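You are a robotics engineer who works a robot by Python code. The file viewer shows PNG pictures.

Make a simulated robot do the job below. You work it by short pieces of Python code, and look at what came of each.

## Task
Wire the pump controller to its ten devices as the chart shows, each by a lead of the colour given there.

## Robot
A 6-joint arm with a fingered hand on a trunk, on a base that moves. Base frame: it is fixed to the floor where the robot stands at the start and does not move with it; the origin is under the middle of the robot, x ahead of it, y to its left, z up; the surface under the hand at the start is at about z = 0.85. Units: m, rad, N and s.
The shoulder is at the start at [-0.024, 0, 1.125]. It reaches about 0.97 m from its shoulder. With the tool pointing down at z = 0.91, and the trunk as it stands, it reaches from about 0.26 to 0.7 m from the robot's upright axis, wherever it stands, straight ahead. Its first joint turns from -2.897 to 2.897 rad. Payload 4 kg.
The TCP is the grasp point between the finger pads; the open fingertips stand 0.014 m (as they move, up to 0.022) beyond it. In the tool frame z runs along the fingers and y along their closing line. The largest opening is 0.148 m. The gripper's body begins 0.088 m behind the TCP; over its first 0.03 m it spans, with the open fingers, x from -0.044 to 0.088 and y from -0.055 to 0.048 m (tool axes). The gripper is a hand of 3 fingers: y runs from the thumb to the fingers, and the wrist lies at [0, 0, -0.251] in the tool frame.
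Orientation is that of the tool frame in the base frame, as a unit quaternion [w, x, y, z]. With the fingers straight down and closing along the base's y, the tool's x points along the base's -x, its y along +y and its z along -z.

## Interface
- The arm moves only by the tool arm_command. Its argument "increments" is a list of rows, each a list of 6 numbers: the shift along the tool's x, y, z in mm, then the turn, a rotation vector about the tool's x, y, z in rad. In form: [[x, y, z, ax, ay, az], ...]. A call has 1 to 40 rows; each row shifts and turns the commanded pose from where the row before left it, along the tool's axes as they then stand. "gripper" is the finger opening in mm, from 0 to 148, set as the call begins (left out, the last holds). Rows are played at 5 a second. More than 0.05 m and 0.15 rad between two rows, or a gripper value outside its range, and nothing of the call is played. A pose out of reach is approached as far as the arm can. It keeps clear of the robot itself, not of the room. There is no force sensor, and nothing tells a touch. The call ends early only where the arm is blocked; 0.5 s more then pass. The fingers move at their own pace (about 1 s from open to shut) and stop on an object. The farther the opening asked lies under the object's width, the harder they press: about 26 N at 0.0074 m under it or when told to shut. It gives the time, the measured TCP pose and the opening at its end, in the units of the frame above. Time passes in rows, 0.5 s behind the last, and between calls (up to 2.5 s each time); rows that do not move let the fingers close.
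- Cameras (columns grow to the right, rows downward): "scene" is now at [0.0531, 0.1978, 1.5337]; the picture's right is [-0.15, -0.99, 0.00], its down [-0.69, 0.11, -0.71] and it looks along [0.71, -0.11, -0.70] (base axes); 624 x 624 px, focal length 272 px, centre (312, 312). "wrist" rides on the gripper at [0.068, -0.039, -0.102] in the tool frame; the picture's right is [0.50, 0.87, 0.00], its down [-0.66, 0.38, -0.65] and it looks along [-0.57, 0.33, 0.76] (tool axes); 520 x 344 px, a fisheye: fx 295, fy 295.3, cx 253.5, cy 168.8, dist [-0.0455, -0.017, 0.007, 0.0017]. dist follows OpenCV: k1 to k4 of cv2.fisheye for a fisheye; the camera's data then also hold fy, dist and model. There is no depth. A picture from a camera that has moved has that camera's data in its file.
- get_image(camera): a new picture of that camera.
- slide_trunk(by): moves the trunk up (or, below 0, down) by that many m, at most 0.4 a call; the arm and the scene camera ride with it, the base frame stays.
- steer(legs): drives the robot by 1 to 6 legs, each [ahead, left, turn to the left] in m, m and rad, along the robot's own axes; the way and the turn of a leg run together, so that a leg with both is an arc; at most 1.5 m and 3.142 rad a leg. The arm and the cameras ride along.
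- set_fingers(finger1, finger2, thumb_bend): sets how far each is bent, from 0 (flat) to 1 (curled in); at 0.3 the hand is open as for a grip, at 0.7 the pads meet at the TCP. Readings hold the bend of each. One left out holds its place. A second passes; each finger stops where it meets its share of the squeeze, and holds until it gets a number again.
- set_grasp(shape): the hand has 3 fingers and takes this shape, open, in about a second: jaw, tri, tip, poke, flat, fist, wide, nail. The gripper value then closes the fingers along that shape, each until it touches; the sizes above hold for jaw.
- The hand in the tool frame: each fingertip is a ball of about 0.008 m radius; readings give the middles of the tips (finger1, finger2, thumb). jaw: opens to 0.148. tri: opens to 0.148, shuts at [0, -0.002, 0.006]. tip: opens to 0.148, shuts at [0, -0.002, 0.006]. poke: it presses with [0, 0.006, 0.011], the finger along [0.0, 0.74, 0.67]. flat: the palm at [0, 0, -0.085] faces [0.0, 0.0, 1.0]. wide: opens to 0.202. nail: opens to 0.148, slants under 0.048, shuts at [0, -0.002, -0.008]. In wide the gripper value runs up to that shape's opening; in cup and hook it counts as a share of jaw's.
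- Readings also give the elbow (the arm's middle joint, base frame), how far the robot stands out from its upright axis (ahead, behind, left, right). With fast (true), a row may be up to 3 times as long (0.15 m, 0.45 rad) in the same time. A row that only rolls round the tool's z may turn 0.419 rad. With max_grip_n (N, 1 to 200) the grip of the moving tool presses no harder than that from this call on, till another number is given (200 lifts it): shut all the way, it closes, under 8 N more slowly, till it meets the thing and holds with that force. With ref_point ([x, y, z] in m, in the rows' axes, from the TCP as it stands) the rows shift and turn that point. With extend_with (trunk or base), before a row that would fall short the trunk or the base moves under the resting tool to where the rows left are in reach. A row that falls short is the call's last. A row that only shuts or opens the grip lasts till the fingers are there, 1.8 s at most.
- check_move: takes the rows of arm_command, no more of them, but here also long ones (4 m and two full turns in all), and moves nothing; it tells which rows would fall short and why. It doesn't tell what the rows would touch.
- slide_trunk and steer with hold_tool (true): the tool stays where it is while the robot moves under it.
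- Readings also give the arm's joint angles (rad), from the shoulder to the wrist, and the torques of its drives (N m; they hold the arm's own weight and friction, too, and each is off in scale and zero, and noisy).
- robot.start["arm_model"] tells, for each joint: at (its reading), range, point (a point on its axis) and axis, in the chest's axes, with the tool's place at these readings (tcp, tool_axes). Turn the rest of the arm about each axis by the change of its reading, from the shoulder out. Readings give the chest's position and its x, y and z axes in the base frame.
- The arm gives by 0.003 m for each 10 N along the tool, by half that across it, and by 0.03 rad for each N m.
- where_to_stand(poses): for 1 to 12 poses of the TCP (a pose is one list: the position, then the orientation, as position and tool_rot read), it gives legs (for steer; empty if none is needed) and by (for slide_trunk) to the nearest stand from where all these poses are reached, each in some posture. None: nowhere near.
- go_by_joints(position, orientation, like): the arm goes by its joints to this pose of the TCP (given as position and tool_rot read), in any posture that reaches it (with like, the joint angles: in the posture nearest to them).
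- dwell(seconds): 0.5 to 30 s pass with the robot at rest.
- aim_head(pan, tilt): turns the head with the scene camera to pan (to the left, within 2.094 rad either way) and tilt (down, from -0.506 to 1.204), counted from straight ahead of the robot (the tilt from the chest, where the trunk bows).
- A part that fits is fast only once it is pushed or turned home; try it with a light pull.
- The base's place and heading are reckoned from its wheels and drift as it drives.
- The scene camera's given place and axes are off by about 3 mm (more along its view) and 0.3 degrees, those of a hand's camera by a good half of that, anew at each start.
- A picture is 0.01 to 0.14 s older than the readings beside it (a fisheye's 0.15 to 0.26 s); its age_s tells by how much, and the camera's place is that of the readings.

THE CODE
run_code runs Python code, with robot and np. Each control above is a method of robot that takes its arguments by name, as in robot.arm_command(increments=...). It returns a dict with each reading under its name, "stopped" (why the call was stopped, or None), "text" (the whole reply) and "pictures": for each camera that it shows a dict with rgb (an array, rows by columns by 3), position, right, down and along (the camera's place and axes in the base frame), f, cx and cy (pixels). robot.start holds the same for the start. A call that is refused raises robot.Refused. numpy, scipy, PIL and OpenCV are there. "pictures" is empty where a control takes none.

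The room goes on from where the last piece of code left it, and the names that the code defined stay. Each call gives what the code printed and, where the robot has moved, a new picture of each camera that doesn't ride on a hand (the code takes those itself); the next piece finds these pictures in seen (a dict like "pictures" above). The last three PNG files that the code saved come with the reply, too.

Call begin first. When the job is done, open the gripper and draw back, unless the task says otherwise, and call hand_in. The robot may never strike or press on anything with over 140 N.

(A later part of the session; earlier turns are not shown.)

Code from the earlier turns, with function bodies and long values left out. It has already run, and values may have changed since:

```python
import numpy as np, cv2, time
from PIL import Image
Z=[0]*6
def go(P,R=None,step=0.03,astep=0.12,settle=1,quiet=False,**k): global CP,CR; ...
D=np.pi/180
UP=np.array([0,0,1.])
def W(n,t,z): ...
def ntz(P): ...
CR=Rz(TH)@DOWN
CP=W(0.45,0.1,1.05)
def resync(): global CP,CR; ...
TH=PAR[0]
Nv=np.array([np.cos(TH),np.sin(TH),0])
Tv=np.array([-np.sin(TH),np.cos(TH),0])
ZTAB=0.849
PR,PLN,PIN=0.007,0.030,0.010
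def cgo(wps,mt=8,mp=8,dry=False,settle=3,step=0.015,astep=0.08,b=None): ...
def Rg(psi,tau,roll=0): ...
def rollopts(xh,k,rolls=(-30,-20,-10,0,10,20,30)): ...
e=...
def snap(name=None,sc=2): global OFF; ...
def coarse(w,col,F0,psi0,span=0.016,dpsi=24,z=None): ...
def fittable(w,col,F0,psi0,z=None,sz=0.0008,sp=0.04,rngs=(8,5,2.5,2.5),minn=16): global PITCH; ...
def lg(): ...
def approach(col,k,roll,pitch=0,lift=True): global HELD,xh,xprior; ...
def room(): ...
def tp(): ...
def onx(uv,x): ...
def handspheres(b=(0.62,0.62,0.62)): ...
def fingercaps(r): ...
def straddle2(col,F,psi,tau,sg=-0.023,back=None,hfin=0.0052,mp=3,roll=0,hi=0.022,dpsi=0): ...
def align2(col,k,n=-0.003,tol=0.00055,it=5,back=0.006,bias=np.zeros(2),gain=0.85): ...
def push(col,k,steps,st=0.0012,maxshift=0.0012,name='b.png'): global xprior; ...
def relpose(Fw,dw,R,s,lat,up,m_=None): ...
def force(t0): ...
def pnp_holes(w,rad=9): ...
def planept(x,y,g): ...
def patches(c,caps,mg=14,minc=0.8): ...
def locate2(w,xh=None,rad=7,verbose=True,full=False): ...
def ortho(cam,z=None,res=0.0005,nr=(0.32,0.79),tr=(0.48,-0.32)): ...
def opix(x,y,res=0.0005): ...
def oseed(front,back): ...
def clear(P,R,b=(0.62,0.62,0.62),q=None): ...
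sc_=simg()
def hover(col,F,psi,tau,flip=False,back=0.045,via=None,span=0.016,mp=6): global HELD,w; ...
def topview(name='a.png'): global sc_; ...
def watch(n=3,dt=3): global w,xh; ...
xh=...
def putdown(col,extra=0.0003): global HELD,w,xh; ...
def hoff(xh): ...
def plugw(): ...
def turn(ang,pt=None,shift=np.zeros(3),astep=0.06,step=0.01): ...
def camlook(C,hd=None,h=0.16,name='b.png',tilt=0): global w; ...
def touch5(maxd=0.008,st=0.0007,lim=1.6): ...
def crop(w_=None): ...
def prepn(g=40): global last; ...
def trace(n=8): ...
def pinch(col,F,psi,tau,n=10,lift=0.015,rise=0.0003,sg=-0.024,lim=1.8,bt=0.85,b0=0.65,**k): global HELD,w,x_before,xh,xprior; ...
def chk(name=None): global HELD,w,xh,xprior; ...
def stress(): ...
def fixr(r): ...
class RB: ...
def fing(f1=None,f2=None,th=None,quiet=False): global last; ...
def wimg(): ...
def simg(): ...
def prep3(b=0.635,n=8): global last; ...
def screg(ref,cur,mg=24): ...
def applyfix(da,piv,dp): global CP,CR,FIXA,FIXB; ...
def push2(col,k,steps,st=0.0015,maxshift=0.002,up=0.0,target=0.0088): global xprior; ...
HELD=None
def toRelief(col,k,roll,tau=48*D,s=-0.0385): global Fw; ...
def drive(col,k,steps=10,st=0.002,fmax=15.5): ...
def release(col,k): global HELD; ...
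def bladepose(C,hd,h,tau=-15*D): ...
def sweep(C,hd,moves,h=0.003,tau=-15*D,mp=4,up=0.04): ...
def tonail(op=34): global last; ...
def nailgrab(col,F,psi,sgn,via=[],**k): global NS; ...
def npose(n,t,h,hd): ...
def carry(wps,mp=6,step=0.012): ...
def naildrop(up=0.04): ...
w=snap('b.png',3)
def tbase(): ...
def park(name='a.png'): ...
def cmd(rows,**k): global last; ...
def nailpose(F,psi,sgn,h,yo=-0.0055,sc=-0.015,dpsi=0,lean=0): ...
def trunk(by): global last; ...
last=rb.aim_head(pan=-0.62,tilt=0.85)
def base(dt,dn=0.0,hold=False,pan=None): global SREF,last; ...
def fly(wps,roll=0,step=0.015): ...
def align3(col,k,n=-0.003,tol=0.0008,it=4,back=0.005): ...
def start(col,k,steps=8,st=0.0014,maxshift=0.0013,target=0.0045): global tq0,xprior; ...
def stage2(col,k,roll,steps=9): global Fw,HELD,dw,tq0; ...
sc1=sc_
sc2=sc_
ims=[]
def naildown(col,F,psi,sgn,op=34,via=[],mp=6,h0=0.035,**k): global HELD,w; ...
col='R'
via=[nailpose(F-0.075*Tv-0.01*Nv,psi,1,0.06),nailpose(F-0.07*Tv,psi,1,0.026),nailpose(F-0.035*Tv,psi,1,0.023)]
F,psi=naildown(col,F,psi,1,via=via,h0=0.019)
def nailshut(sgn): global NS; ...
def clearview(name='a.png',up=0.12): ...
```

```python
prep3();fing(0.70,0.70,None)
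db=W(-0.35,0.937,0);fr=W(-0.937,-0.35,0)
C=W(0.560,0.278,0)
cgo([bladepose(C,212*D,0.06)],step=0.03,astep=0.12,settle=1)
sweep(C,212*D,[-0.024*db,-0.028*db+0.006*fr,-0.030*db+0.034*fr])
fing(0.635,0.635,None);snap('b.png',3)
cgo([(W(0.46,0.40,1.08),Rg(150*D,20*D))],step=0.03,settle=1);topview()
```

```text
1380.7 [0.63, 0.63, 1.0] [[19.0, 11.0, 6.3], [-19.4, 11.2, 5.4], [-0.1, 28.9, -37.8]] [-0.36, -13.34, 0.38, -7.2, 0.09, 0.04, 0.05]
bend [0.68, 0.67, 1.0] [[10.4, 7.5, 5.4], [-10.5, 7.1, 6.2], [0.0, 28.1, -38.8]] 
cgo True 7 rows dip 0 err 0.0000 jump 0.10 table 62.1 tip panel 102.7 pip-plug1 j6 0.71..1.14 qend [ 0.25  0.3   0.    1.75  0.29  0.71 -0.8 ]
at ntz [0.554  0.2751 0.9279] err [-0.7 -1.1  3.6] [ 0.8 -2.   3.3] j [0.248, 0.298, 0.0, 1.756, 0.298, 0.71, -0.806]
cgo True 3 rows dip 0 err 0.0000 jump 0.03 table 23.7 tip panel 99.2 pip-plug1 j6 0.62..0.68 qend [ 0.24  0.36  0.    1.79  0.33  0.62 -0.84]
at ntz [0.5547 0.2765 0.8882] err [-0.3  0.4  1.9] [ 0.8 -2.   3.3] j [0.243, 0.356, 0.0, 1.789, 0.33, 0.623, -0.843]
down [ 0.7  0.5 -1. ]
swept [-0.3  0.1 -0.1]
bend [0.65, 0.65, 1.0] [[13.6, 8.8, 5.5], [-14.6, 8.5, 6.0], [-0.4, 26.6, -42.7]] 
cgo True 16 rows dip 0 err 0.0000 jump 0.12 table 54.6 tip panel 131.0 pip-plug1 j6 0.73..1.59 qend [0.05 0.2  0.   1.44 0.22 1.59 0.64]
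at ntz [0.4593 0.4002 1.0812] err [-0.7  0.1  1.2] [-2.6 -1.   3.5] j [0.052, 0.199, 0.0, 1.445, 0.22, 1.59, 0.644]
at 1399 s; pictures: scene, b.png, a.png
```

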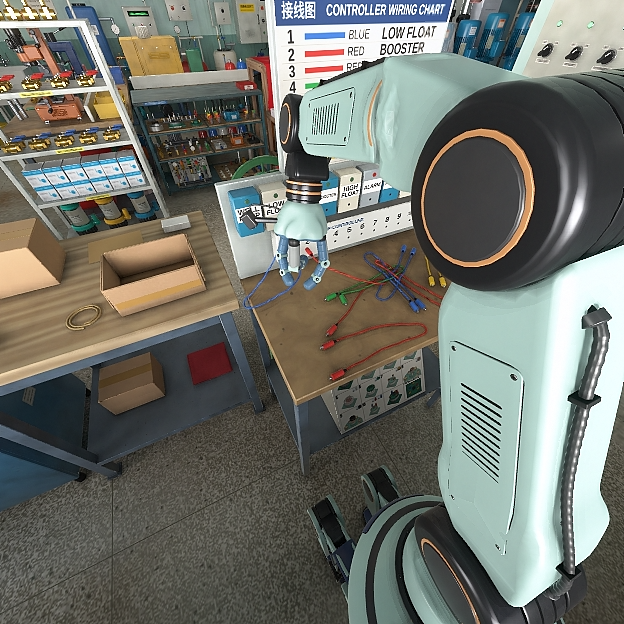

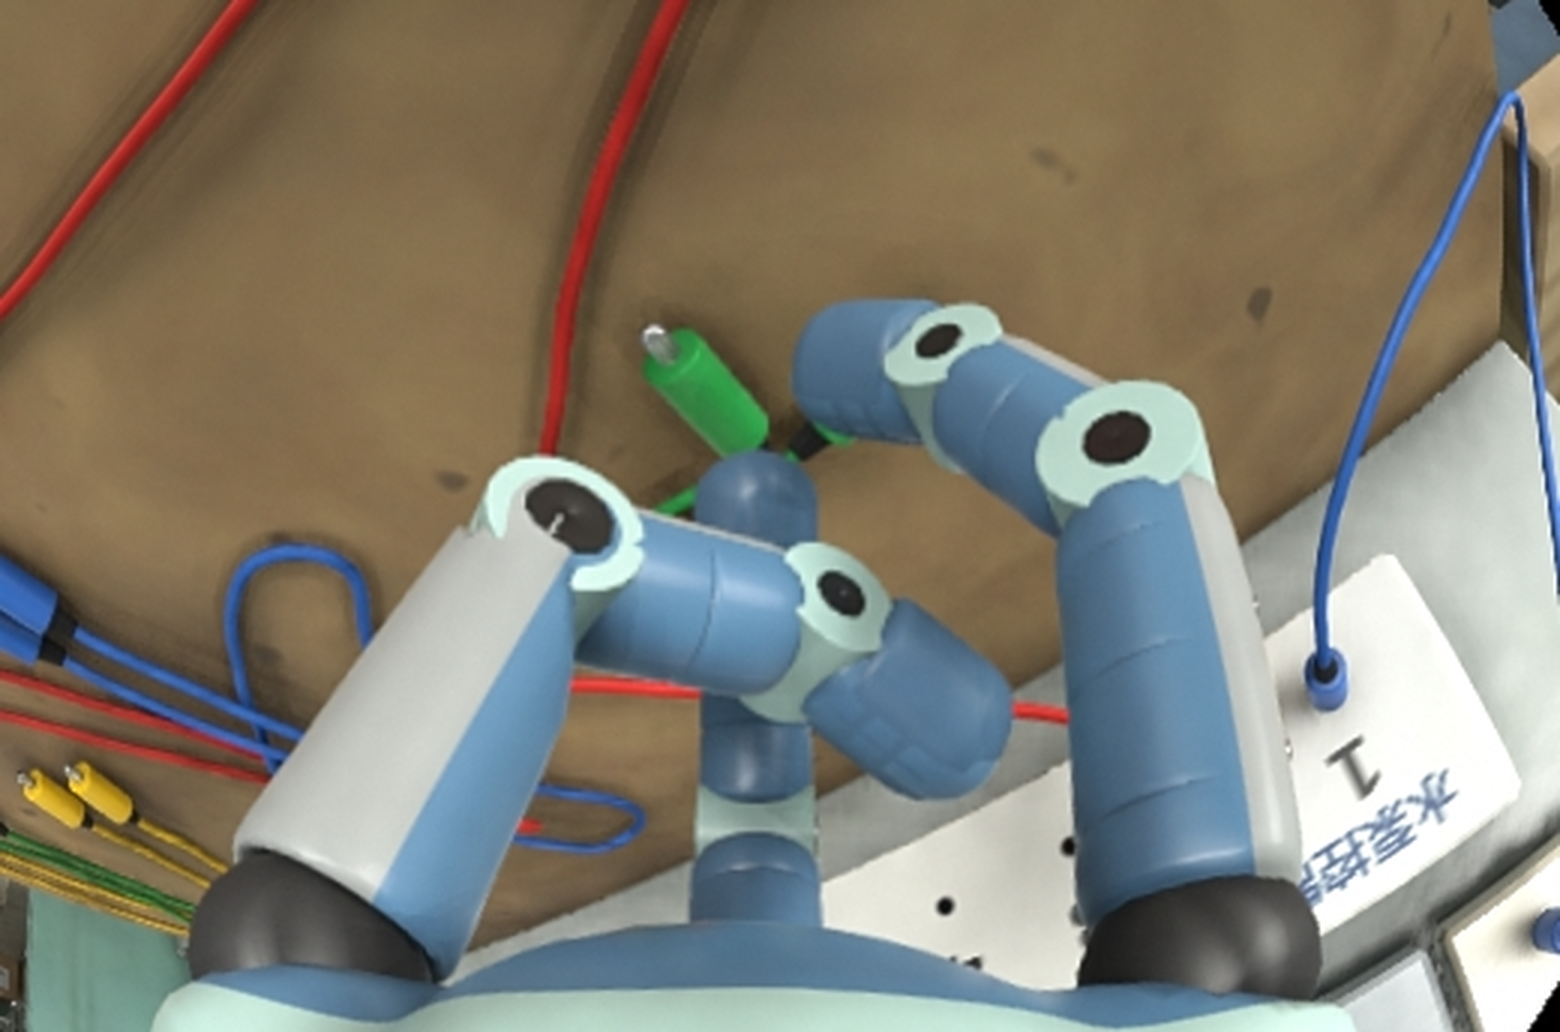

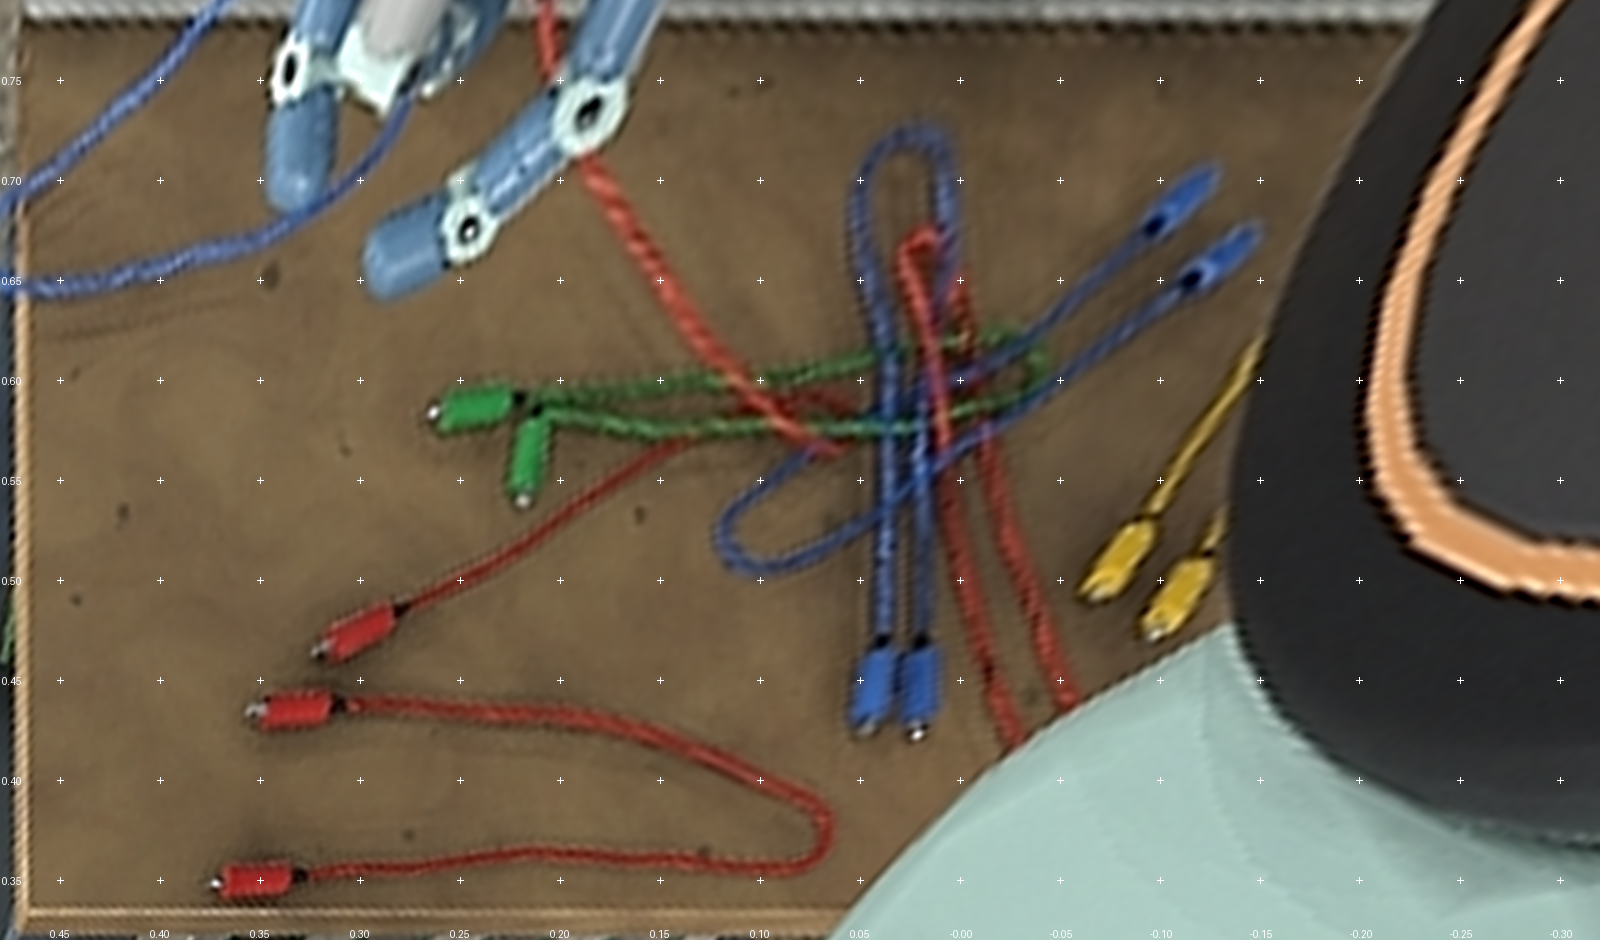

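```python
col='G';F,psi=oseed((523,491),(531,420));print(ntz(F),psi/D)
tonail(28)
F,psi=naildown(col,F,psi,-1,op=28,sc=-0.011,via=[nailpose(F,psi,-1,0.08)])
nailshut(-1)
carry([(0.53,0.205,0.025,175),(0.50,0.18,0.02,160),(0.50,0.18,0.008,155)])
naildrop();snap('b.png',3)
cgo([(W(0.46,0.42,1.06),Rg(100*D,0))],step=0.03,settle=1);topview()
```

```text
[0.5473 0.2182 0.856 ] -174.94176855024955
cgo True 17 rows dip 0 err 0.0000 jump 0.06 table 32.5 dip panel 57.4 cam-plug1 j6 0.97..1.55 qend [0.29 0.52 0.   1.48 0.06 0.97 1.36]
at ntz [0.5573 0.2105 0.888 ] err [-0.2 -1.   3. ] [0.  0.  5.8] j [0.293, 0.511, 0.0, 1.48, 0.065, 0.976, 1.356]
coarse 1.00 moved 2.7 mm
fit ntz [0.5463 0.2181 0.8544] psi -177.3 pitch -0.4 {0: (48, 0.1), 1: (13, 0.02), 3: (9, 0.1)}
fit ntz [0.5462 0.2178 0.8541] psi -177.9 pitch 1.2 {0: (43, 0.11), 1: (8, -0.0), 3: (9, -0.05)}
touch after 2.8 mm [ 2.34  0.68 -0.06] z 0.8513
   1412.3 [0.67, 0.68, 0.56] [[19.3, 11.4, -7.5], [-19.1, 11.3, -8.8], [-0.7, -21.6, -8.2]] [-0.2, -19.15, 0.29, -5.89, 0.31, -0.16, 0.1]
   1417.0 [0.73, 0.72, 0.6] [[8.7, 7.9, -8.3], [-12.4, 8.8, -9.4], [0.3, -15.2, -7.6]] [0.3, -21.08, 0.42, -6.88, 0.12, 0.05, 0.01]
gap 0.0135
cgo True 9 rows dip 0 err 0.0000 jump 0.05 table 6.5 dip panel 54.8 cam-plug1 j6 0.82..0.92 qend [0.39 0.45 0.   1.69 0.09 0.82 1.76]
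at ntz [0.4973 0.1769 0.8606] err [-0.4  0.   1.6] [ 0.4  2.  -3. ] j [0.386, 0.45, 0.0, 1.695, 0.094, 0.831, 1.766]
cgo True 10 rows dip 0 err 0.0000 jump 0.06 table 55.3 dip panel 109.4 cam-plug11 j6 0.91..1.22 qend [-0.13  0.04  0.    1.69 -0.03  1.22  1.73]
at ntz [0.4596 0.4198 1.0631] err [-0.4 -0.3  3.1] [4.  0.4 1.8] j [-0.129, 0.042, 0.0, 1.686, -0.021, 1.232, 1.73]
at 1426 s; pictures: scene, b.png, a.png
```

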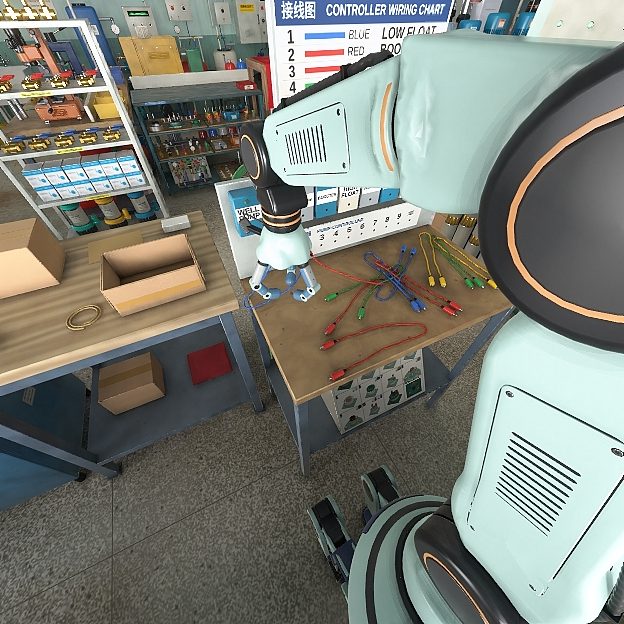

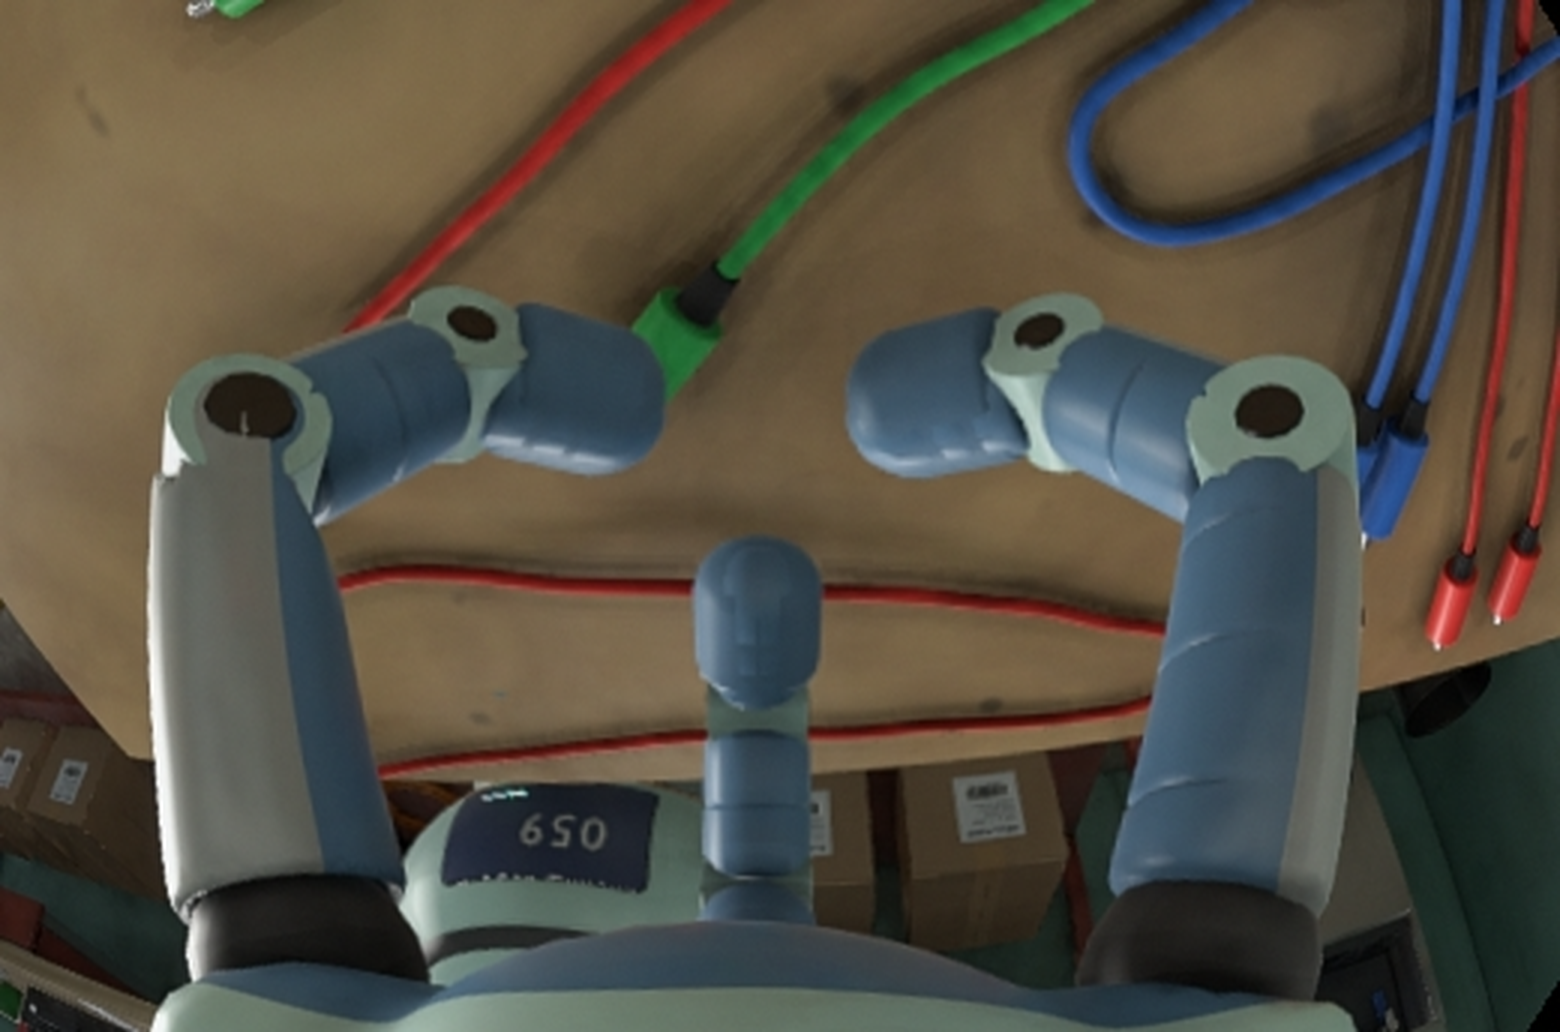

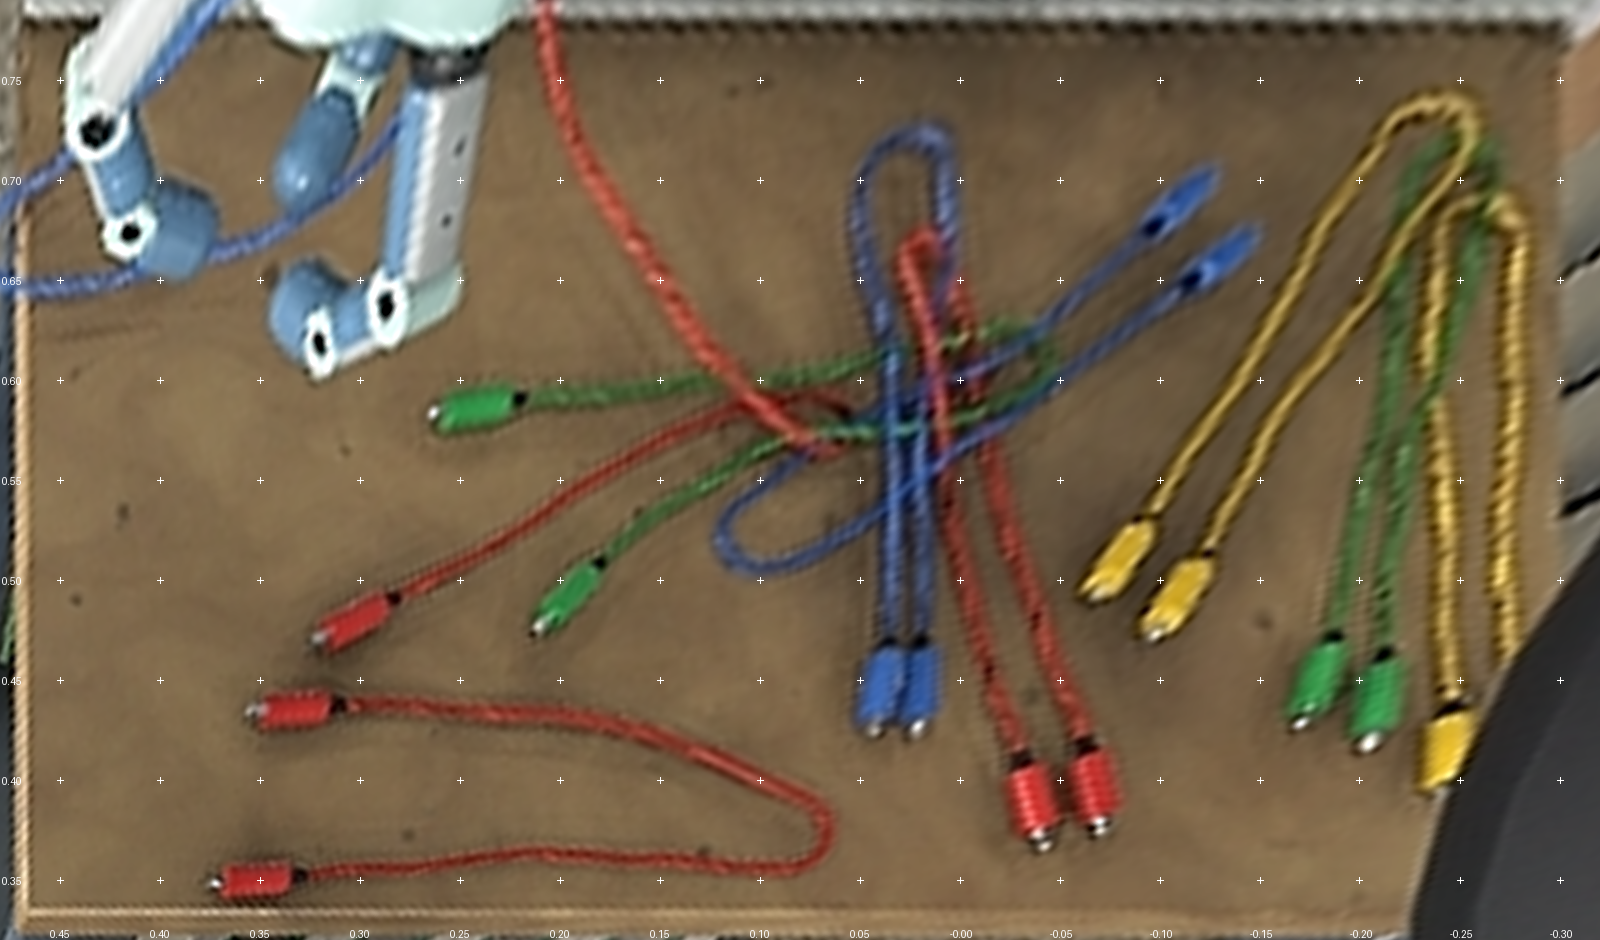

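```python
prep3()
col='G';F,psi=oseed((441,412),(512,401));print(ntz(F),psi/D)
F,psi=hover(col,F,psi,44*D)
F,psi=pinch(col,F,psi,44*D,n=18,bt=0.97)
rollopts(xh,3,(0,5,10))
```

```text
1434.8 [0.63, 0.63, 1.0] [[17.6, 10.5, 6.1], [-18.2, 10.7, 5.5], [0.3, 28.7, -38.5]] [-0.61, -13.84, 0.49, -7.37, 0.12, 0.01, 0.02]
[0.5845 0.2566 0.856 ] 110.29377189301552
cgo True 25 rows dip 0.75 err 0.0000 jump 0.21 table 32.0 tip panel 19.8 cam j6 1.15..1.81 qend [0.48 1.06 0.   0.59 0.69 1.81 0.92]
at ntz [0.6116 0.2205 0.9016] err [-0.1 -1.4 -0.1] [-2.9  2.8 -4.2] j [0.48, 1.047, 0.0, 0.611, 0.693, 1.799, 0.922]
coarse 1.00 moved 2.1 mm
fit ntz [0.5847 0.2586 0.8553] psi 110.9 pitch 0.2 {0: (45, 0.13), 1: (13, -0.05), 3: (9, 0.11), 4: (6, 0.3)}
cgo True 3 rows dip 0 err 0.0000 jump 0.10 table 19.2 tip panel 27.5 cam j6 1.68..1.76 qend [0.47 0.93 0.   0.88 0.67 1.68 0.82]
at ntz [0.5886 0.2368 0.8896] err [ 0.6 -1.6  0.7] [-1.   0.8  1.4] j [0.469, 0.932, 0.0, 0.883, 0.674, 1.679, 0.817]
fit ntz [0.5849 0.2589 0.856 ] psi 111.0 pitch 0.0 {0: (27, 0.07), 1: (13, -0.02), 3: (9, 0.01), 4: (3, 0.12)}
tips rel plug (along,left,up) f1,f2,th [[-24.0, -18.3, 16.3], [-24.5, 17.5, 16.7], [-66.4, -0.9, 35.6]]
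fit ntz [0.5845 0.2585 0.8559] psi 111.6 pitch -0.5 {0: (29, 0.07), 1: (13, -0.01), 3: (8, 0.09), 4: (3, 0.28)}
tips rel plug (along,left,up) f1,f2,th [[-22.7, -17.7, 8.6], [-22.9, 18.1, 8.9], [-66.7, 0.4, 27.9]]
fit ntz [0.5846 0.2579 0.8557] psi 111.6 pitch -0.2 {0: (33, 0.11), 1: (13, -0.03), 3: (8, 0.09), 4: (4, 0.16)}
tips rel plug (along,left,up) f1,f2,th [[-24.4, -18.2, 5.5], [-24.6, 17.7, 5.9], [-68.2, 0.5, 23.8]]
tq [1.34, -25.06, 0.21, -6.69, 0.54, 0.5, 0.02] j [0.468, 0.956, 0.0, 0.885, 0.672, 1.658, 0.801]
bend [0.65, 0.65, 1.0] [[15.8, 9.0, 6.1], [-15.5, 9.6, 6.0], [-0.6, 29.3, -38.9]] 
touch after 6.0 mm [ 2.    0.85 -0.24] z 0.8685
fit ntz [0.5845 0.2588 0.8554] psi 111.8 pitch -0.2 {0: (35, 0.08), 1: (13, -0.02), 3: (9, 0.0), 4: (2, 0.53)}
tips rel plug (along,left,up) f1,f2,th [[-25.6, -16.9, 3.9], [-23.7, 15.3, 3.6], [-69.9, 1.5, 21.1]]
bend [0.7, 0.67, 1.0] [[10.4, 2.0, 4.0], [-14.9, 5.9, 5.3], [0.3, 28.1, -41.2]] 
   1461.9 [0.7, 0.67, 1.0] [[10.4, 2.0, 4.0], [-14.9, 5.9, 5.3], [0.3, 28.1, -41.2]] [0.78, -25.08, 0.19, -6.65, 0.59, 0.61, 0.02]
hand tip [ -4.3 -18.4  29.2] tau 39.3 yaw -2.1 r 6.97 n [24, 13, 5, 9] sd 0.8 maxres 0.12 rel [[-23.7, -13.9, 5.8], [-24.3, 11.8, 3.1], [-71.4, -1.6, 25.0]]
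   1464.6 [0.7, 0.67, 1.0] [[10.8, 3.0, 4.2], [-14.9, 5.9, 5.3], [0.3, 28.1, -41.2]] [1.12, -25.36, 0.09, -6.6, 0.74, 0.57, 0.04]
depth 4.4 h0 1.7
3 0: j5 0.69 j6 0.44/0.39 j7 2.27 e0.000
   5: j5 0.79 j6 0.52/0.48 j7 2.23 e0.000
   10: j5 0.86 j6 0.60/0.57 j7 2.20 e0.000
at 1465 s; pictures: scene, b.png, a.png
```

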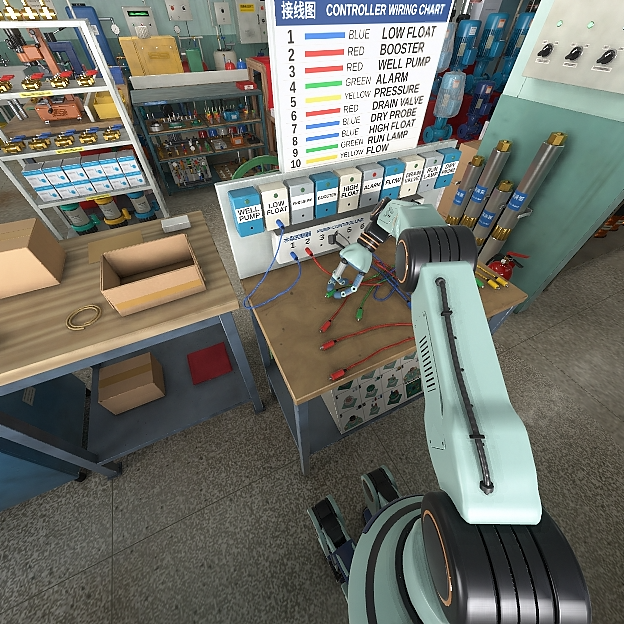

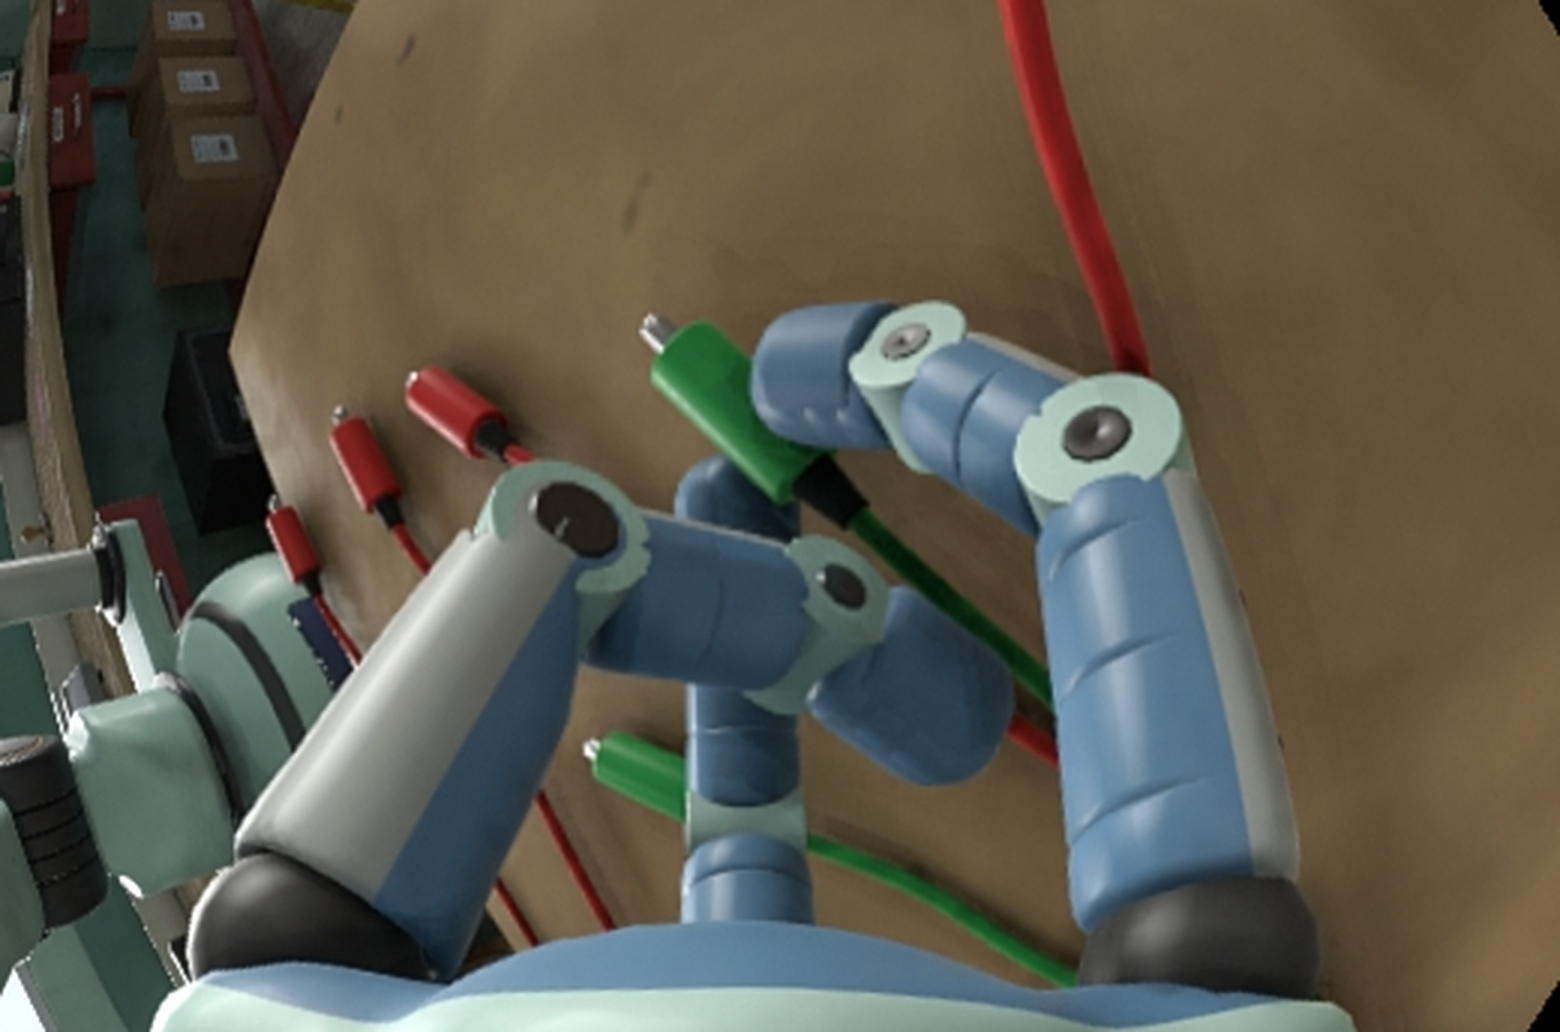

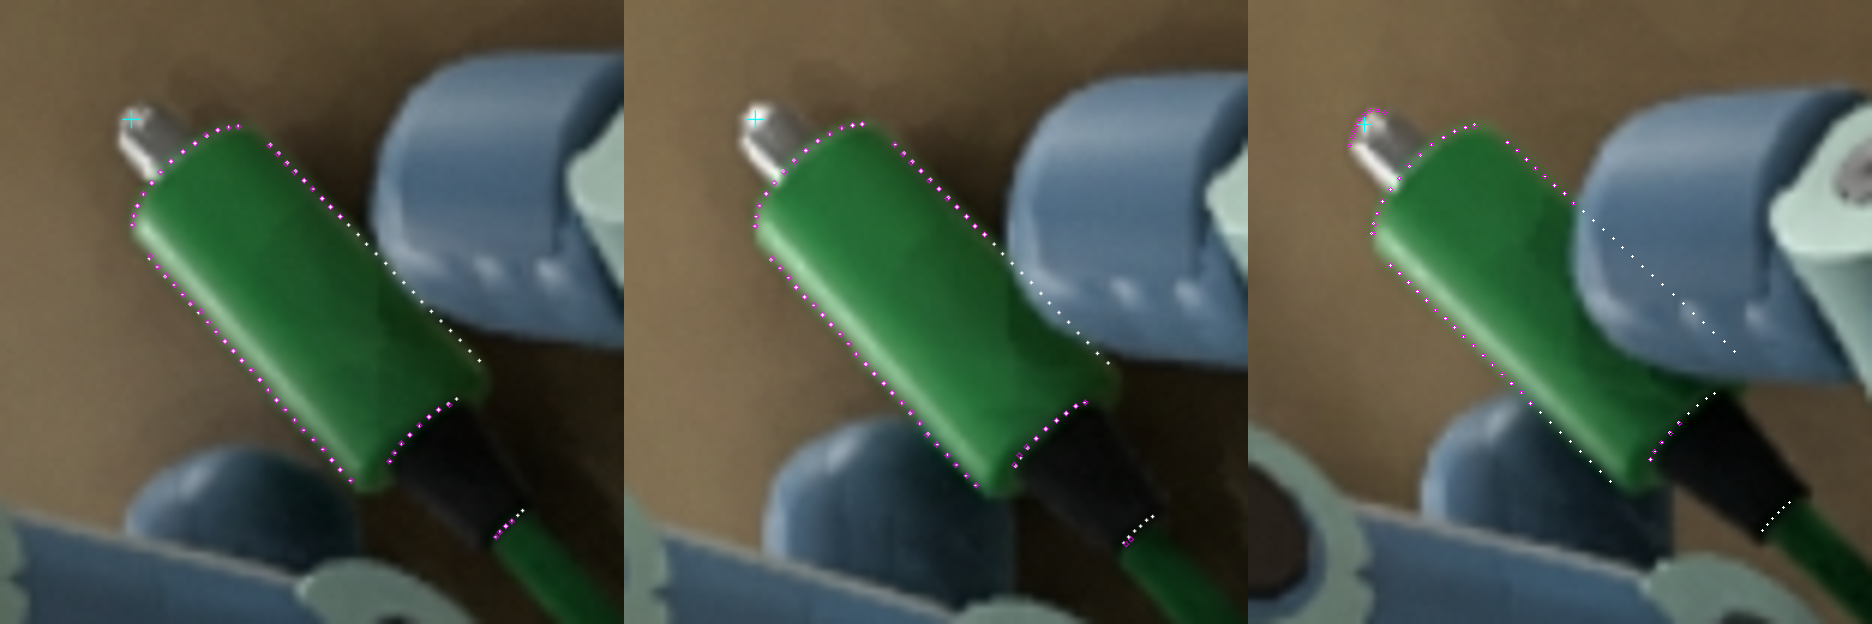

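```python
k=3;ROLL=5*D
fly([(0.595,0.25,0.905,92),(0.62,0.215,0.94,62)])
fly([(0.665,0.175,0.948,30)],roll=ROLL)
ims=approach(col,k,ROLL,lift=False)
Image.fromarray(np.hstack(ims[-3:])).save('a.png');Image.fromarray(w['rgb']).resize((1560,1032),Image.LANCZOS).save('b.png')
```

```text
cgo True 14 rows dip 0 err 0.0000 jump 0.05 table 21.1 tip panel 44.2 cam j6 1.08..1.62 qend [0.57 0.53 0.   1.47 0.92 1.08 1.24]
at ntz [0.5992 0.1891 0.9516] err [-2.5  1.   0.7] [ 1.6 -1.2  2.8] j [0.574, 0.518, 0.0, 1.48, 0.922, 1.077, 1.236]
   px [[225.0, 118.2], [260.9, 148.7]] tau 35.6 yaw -3.4 s -23.6 depth 5.2 corr 4.7 [[9.6, 2.4, 4.1], [-14.9, 5.9, 5.3]]
cgo True 9 rows dip 0 err 0.0000 jump 0.07 table 86.2 plug panel 72.1 plug j6 0.76..1.05 qend [0.51 0.46 0.   1.52 0.86 0.76 1.85]
at ntz [0.6337 0.1612 0.9615] err [-1.9 -0.1  2.4] [ 2.6 -0.2 -2.3] j [0.515, 0.457, 0.0, 1.522, 0.866, 0.766, 1.848]
   px [[224.6, 118.5], [261.7, 148.5]] tau 34.0 yaw -4.0 s -23.0 depth 4.6 corr 5.1 [[9.6, 2.4, 4.1], [-14.9, 5.9, 5.3]]
cgo True 6 rows dip 0 err 0.0000 jump 0.10 table 77.9 plug panel 28.0 plug j6 0.56..0.73 qend [0.43 0.51 0.   1.44 0.64 0.56 2.37]
at ntz [0.6772 0.1499 0.9464] err [-0.6  1.5  1.9] [ 4.1 -3.5 -0.8] j [0.426, 0.51, 0.0, 1.447, 0.651, 0.562, 2.363]
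   1474.2 [0.7, 0.67, 1.0] [[9.6, 2.4, 4.1], [-14.9, 5.9, 5.3], [0.3, 28.1, -41.2]] [0.77, -21.78, 0.26, -7.34, 0.5, -0.46, -0.04]
hand tip [ -4.5 -20.   26.5] tau 33.8 yaw -3.7 r 6.85 n [25, 13, 4, 3, 9] sd 0.5 maxres 0.06 rel [[-22.6, -12.1, 6.2], [-23.3, 12.5, 3.3], [-68.5, 0.3, 29.6]]
marks 8 holes [2, 3] shift [-0.1 -2.9  1.9] res med 0.06 holes [0.13 0.01]
tip-socket (n,t,z) mm [-28.4  -1.5   3.9] axis yaw -0.3 pitch 0.4
   tq [0.77, -21.78, 0.26, -7.34, 0.5, -0.46, -0.04] tool-cmd [-0.3 -1.4  3.7]
hand tip [ -4.6 -19.8  26.5] tau 34.8 yaw -4.5 r 6.85 n [26, 13, 4, 1] sd 0.8 maxres 0.11 rel [[-22.7, -11.7, 5.7], [-22.9, 12.9, 2.7], [-68.8, 1.3, 28.2]]
marks 6 holes [3, 4] shift [-0.6 -2.9  2.3] res med 0.11 holes [0.04 0.21]
tip-socket (n,t,z) mm [-13.3  -1.5  -1.3] axis yaw 0.7 pitch -0.5
   tq [0.49, -21.96, 0.38, -7.57, 0.35, -0.38, 0.01] tool-cmd [-0.5 -2.9  2.3]
at 1475 s; pictures: scene, a.png, b.png
```

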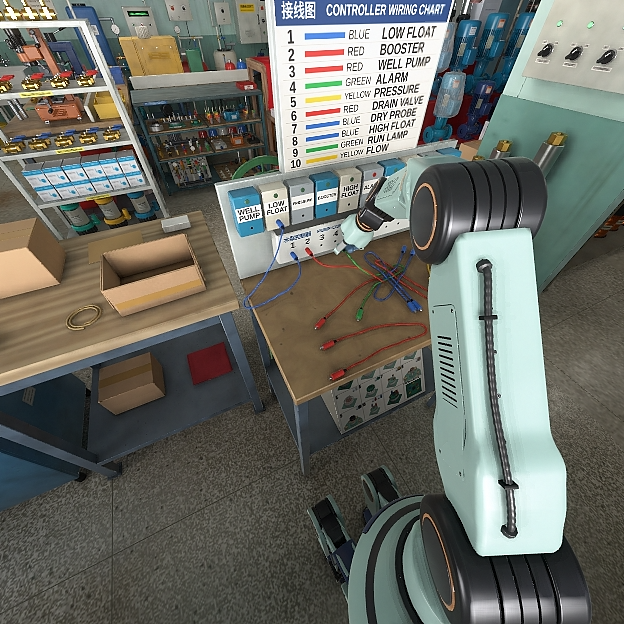

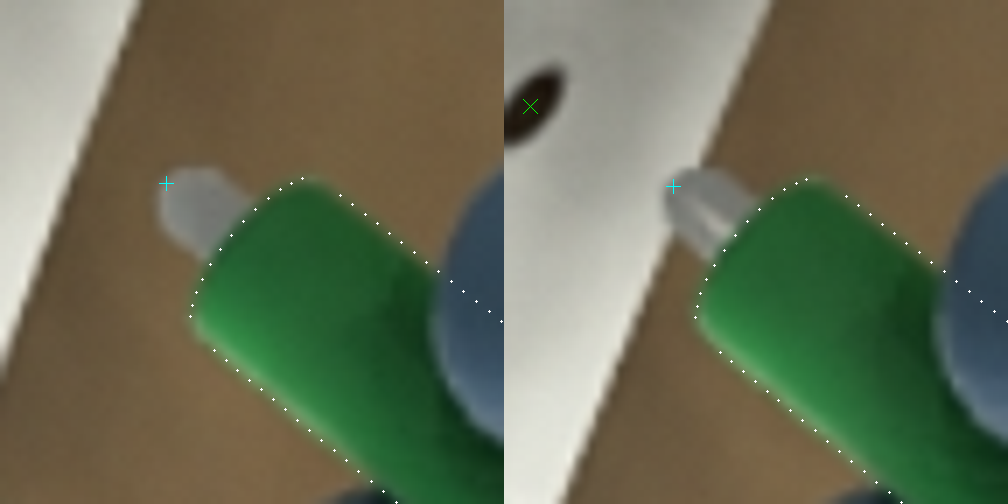

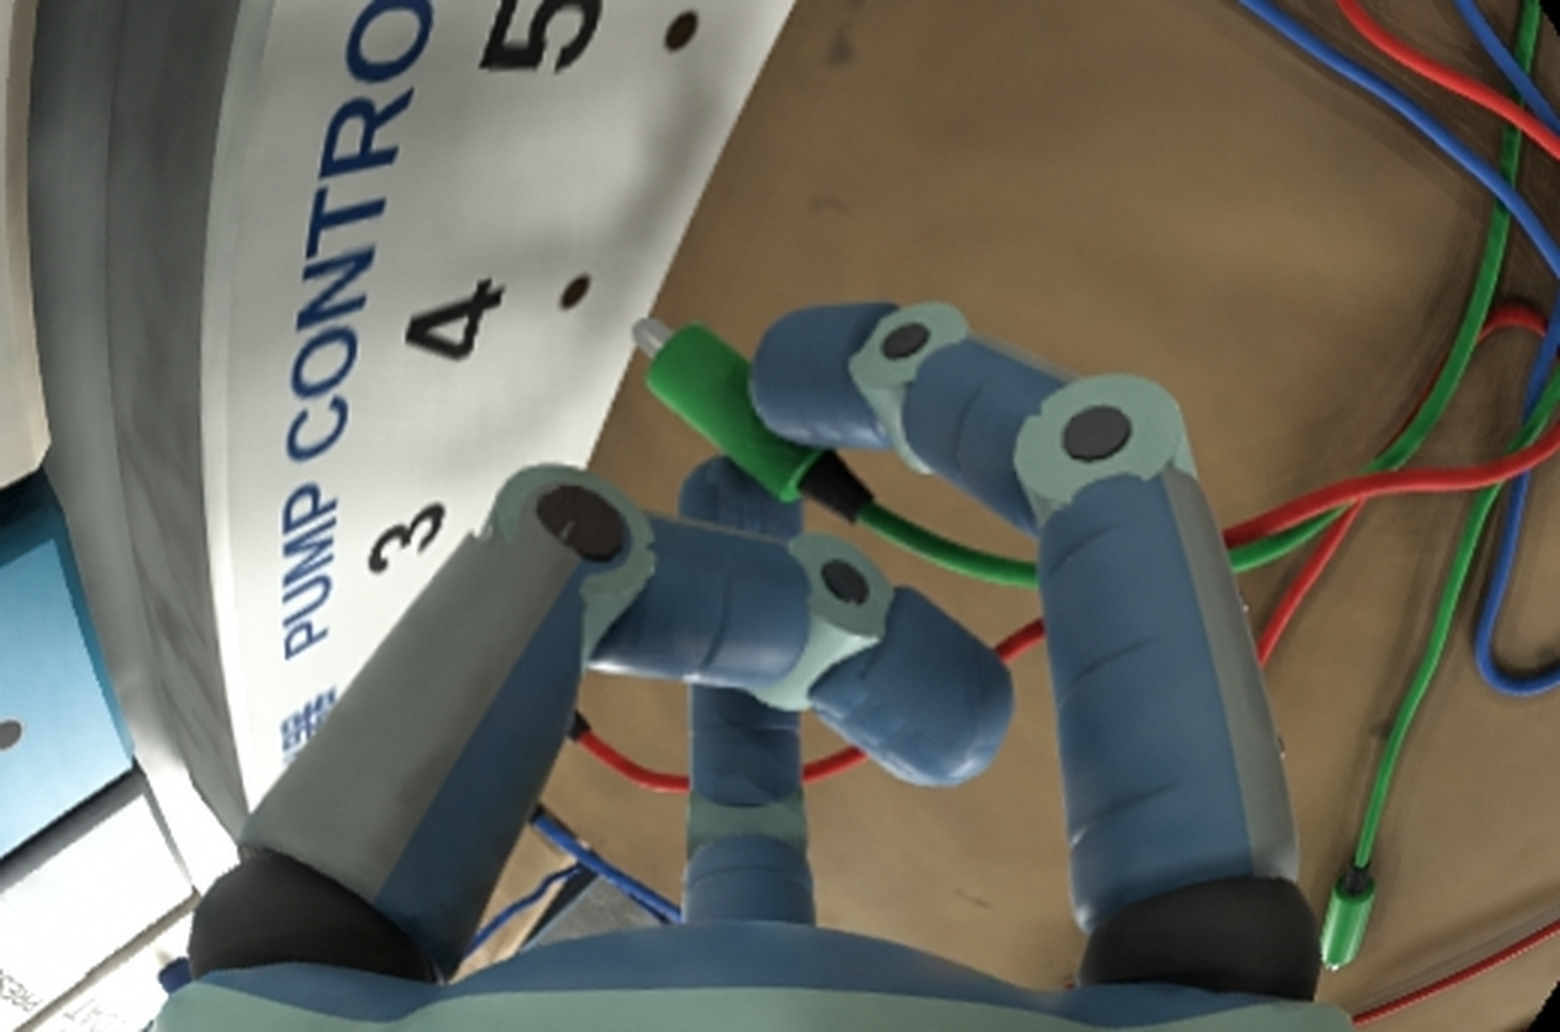

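```python
ims=align3(col,k)
if np.linalg.norm(e[1:])<0.0012: start(col,k)
```

```text
at ntz [0.7031 0.1524 0.9436] err [-0.3  1.2  1.5] [ 5.1  5.8 -5.2] j [0.405, 0.578, 0.0, 1.323, 0.576, 0.604, 2.459]
hand tip [ -4.8 -19.5  26.9] tau 35.2 yaw -4.5 r 6.86 n [27, 13, 4, 3, 1] sd 0.7 maxres 2.24 rel [[-22.8, -11.9, 6.0], [-23.0, 12.7, 3.0], [-69.0, 1.1, 28.2]]
marks 4 holes [3, 4] shift [ 0.3 -2.6  1.6] res med 0.21 holes [0.22 0.15]
tip-socket (n,t,z) mm [-2.4  1.  -0.4] axis yaw 0.8 pitch -1.3
   tq [0.88, -22.87, 0.32, -7.69, 0.44, -0.54, -0.02] tool-cmd [ 0.2 -2.3  2.6]
at ntz [0.7023 0.1507 0.9433] err [-0.5  0.2  0.9] [ 5.1  5.8 -5.2] j [0.407, 0.574, 0.0, 1.328, 0.579, 0.604, 2.454]
hand tip [ -4.8 -19.5  26.7] tau 35.6 yaw -4.9 r 6.84 n [28, 13, 4, 2] sd 0.7 maxres 0.11 rel [[-22.7, -11.7, 5.7], [-22.8, 12.9, 2.6], [-69.0, 1.6, 27.5]]
marks 4 holes [3, 4] shift [-0.3 -3.1  1.5] res med 0.11 holes [0.06 0.12]
tip-socket (n,t,z) mm [-3.8 -0.4  0.3] axis yaw 1.1 pitch -1.8
   tq [0.64, -23.11, 0.34, -7.44, 0.44, -0.48, -0.04] tool-cmd [-0.7 -2.9  2.9]
hand tip [ -4.8 -19.5  26.8] tau 35.3 yaw -4.7 r 6.85 n [27, 13, 4, 3, 1] sd 0.6 maxres 2.1 rel [[-22.8, -11.8, 5.8], [-22.9, 12.8, 2.8], [-69.0, 1.4, 27.9]]
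marks 4 holes [3, 4] shift [-0.3 -3.   1.7] res med 0.13 holes [0.05 0.12]
tip-socket (n,t,z) mm [-2.9 -0.6  0.3] axis yaw 0.9 pitch -1.4
   tq [0.66, -22.75, 0.53, -7.37, 0.4, -0.49, -0.04] tool-cmd [-1.3 -3.1  3. ]
   F [ 0.2 -0.2 -0.5] s -22.8
hand tip [ -4.8 -19.4  26.7] tau 35.7 yaw -5.2 r 6.84 n [27, 13, 3, 3] sd 0.7 maxres 0.21 rel [[-22.8, -11.6, 5.6], [-22.7, 13.0, 2.6], [-69.1, 1.9, 27.4]]
marks 4 holes [4] shift [-0.4 -3.3  1.2] res med 0.11 holes [0.09]
tip-socket (n,t,z) mm [-1.2 -0.7  0. ] axis yaw 1.4 pitch -1.8
   tq [0.58, -22.97, 0.27, -7.49, 0.42, -0.51, 0.02] tool-cmd [-0.8 -3.3  2.7]
   F [ 0.2 -0.1 -0.2] s -22.7
hand tip [ -5.2 -19.8  25.8] tau 34.2 yaw -6.0 r 6.82 n [24, 13, 3, 3] sd 0.7 maxres 0.31 rel [[-22.7, -11.5, 5.5], [-22.8, 12.1, 2.6], [-68.2, 2.7, 28.4]]
marks 4 holes [4] shift [-0.9 -3.   1.8] res med 0.12 holes [0.11]
tip-socket (n,t,z) mm [-0.5 -0.5  1.1] axis yaw 2.1 pitch -0.3
   tq [0.68, -23.19, 0.19, -7.6, 0.46, -0.57, 0.01] tool-cmd [-1.4 -3.4  2.8]
   F [ 0.4 -0.2  0.1] s -22.7
hand tip [ -5.3 -19.7  25.2] tau 34.4 yaw -7.0 r 6.78 n [26, 12, 3, 2] sd 0.7 maxres 0.08 rel [[-23.1, -11.6, 5.3], [-22.1, 12.4, 2.1], [-67.7, 3.8, 27.8]]
marks 4 holes [4] shift [-1.1 -4.1  2.2] res med 0.19 holes [0.08]
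tip-socket (n,t,z) mm [-0.3 -1.   1.7] axis yaw 3.2 pitch -0.4
   tq [-0.01, -23.23, 0.41, -7.9, 0.58, -0.76, 0.02] tool-cmd [-2.2 -4.   2.9]
   F [ 2.1  0.1 -0.3] s -22.6
hand tip [ -5.3 -19.5  24.8] tau 34.3 yaw -7.3 r 6.78 n [27, 13, 3, 2] sd 0.7 maxres 0.17 rel [[-22.8, -11.5, 5.2], [-21.7, 12.5, 2.0], [-67.3, 4.2, 27.8]]
marks 4 holes [4] shift [-0.6 -3.6  2.6] res med 0.14 holes [0.09]
tip-socket (n,t,z) mm [ 0.3 -0.8  1.4] axis yaw 3.5 pitch -0.2
   tq [0.04, -22.93, 0.39, -8.38, 0.53, -0.87, 0.04] tool-cmd [-2.6 -3.8  2.4]
   F [ 2.5 -0.3 -0.4] s -22.3
hand tip [ -5.3 -19.5  24.7] tau 32.0 yaw -6.5 r 6.81 n [23, 13, 4, 4] sd 0.5 maxres 0.26 rel [[-22.3, -12.1, 6.3], [-21.7, 12.0, 3.2], [-66.1, 2.9, 30.7]]
marks 2 holes [4] shift [-0.8 -2.8  1.1] res med 0.11 holes [0.07]
tip-socket (n,t,z) mm [ 1.8 -0.6  1.2] axis yaw 2.4 pitch 2.0
   tq [-0.05, -23.19, 0.01, -8.58, 0.68, -0.95, 0.04] tool-cmd [-2.4 -3.7  2.1]
   F [ 3.2 -0.  -0.1] s -22.0
hand tip [ -5.3 -18.8  24.9] tau 31.3 yaw -5.8 r 6.79 n [25, 12, 4, 4] sd 0.5 maxres 0.2 rel [[-22.5, -11.9, 6.2], [-21.8, 12.4, 3.1], [-65.3, 1.9, 32.1]]
marks 2 holes [4] shift [-1.1 -3.1  1. ] res med 0.13 holes [0.09]
tip-socket (n,t,z) mm [ 2.4 -0.9  1.4] axis yaw 1.6 pitch 2.6
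   tq [-0.64, -22.68, 0.49, -9.51, 0.74, -1.11, 0.04] tool-cmd [-2.8 -3.9  2.5]
   F [ 4.8  0.1 -0.4] s -22.1
hand tip [ -5.4 -18.1  25.3] tau 32.7 yaw -6.5 r 6.80 n [24, 13, 4, 4] sd 0.5 maxres 0.13 rel [[-22.4, -11.7, 6.2], [-21.3, 12.6, 3.0], [-65.7, 2.7, 31.1]]
marks 3 holes [4] shift [-0.8 -3.2  1.4] res med 0.15 holes [0.11]
tip-socket (n,t,z) mm [ 2.9 -0.8  1.4] axis yaw 2.4 pitch 1.3
   tq [-0.7, -23.02, 0.34, -9.39, 0.82, -1.18, 0.06] tool-cmd [-3.3 -4.1  2.6]
   F [ 5.1  0.2 -0.3] s -21.9
at 1484 s; pictures: scene, a.png, b.png
```

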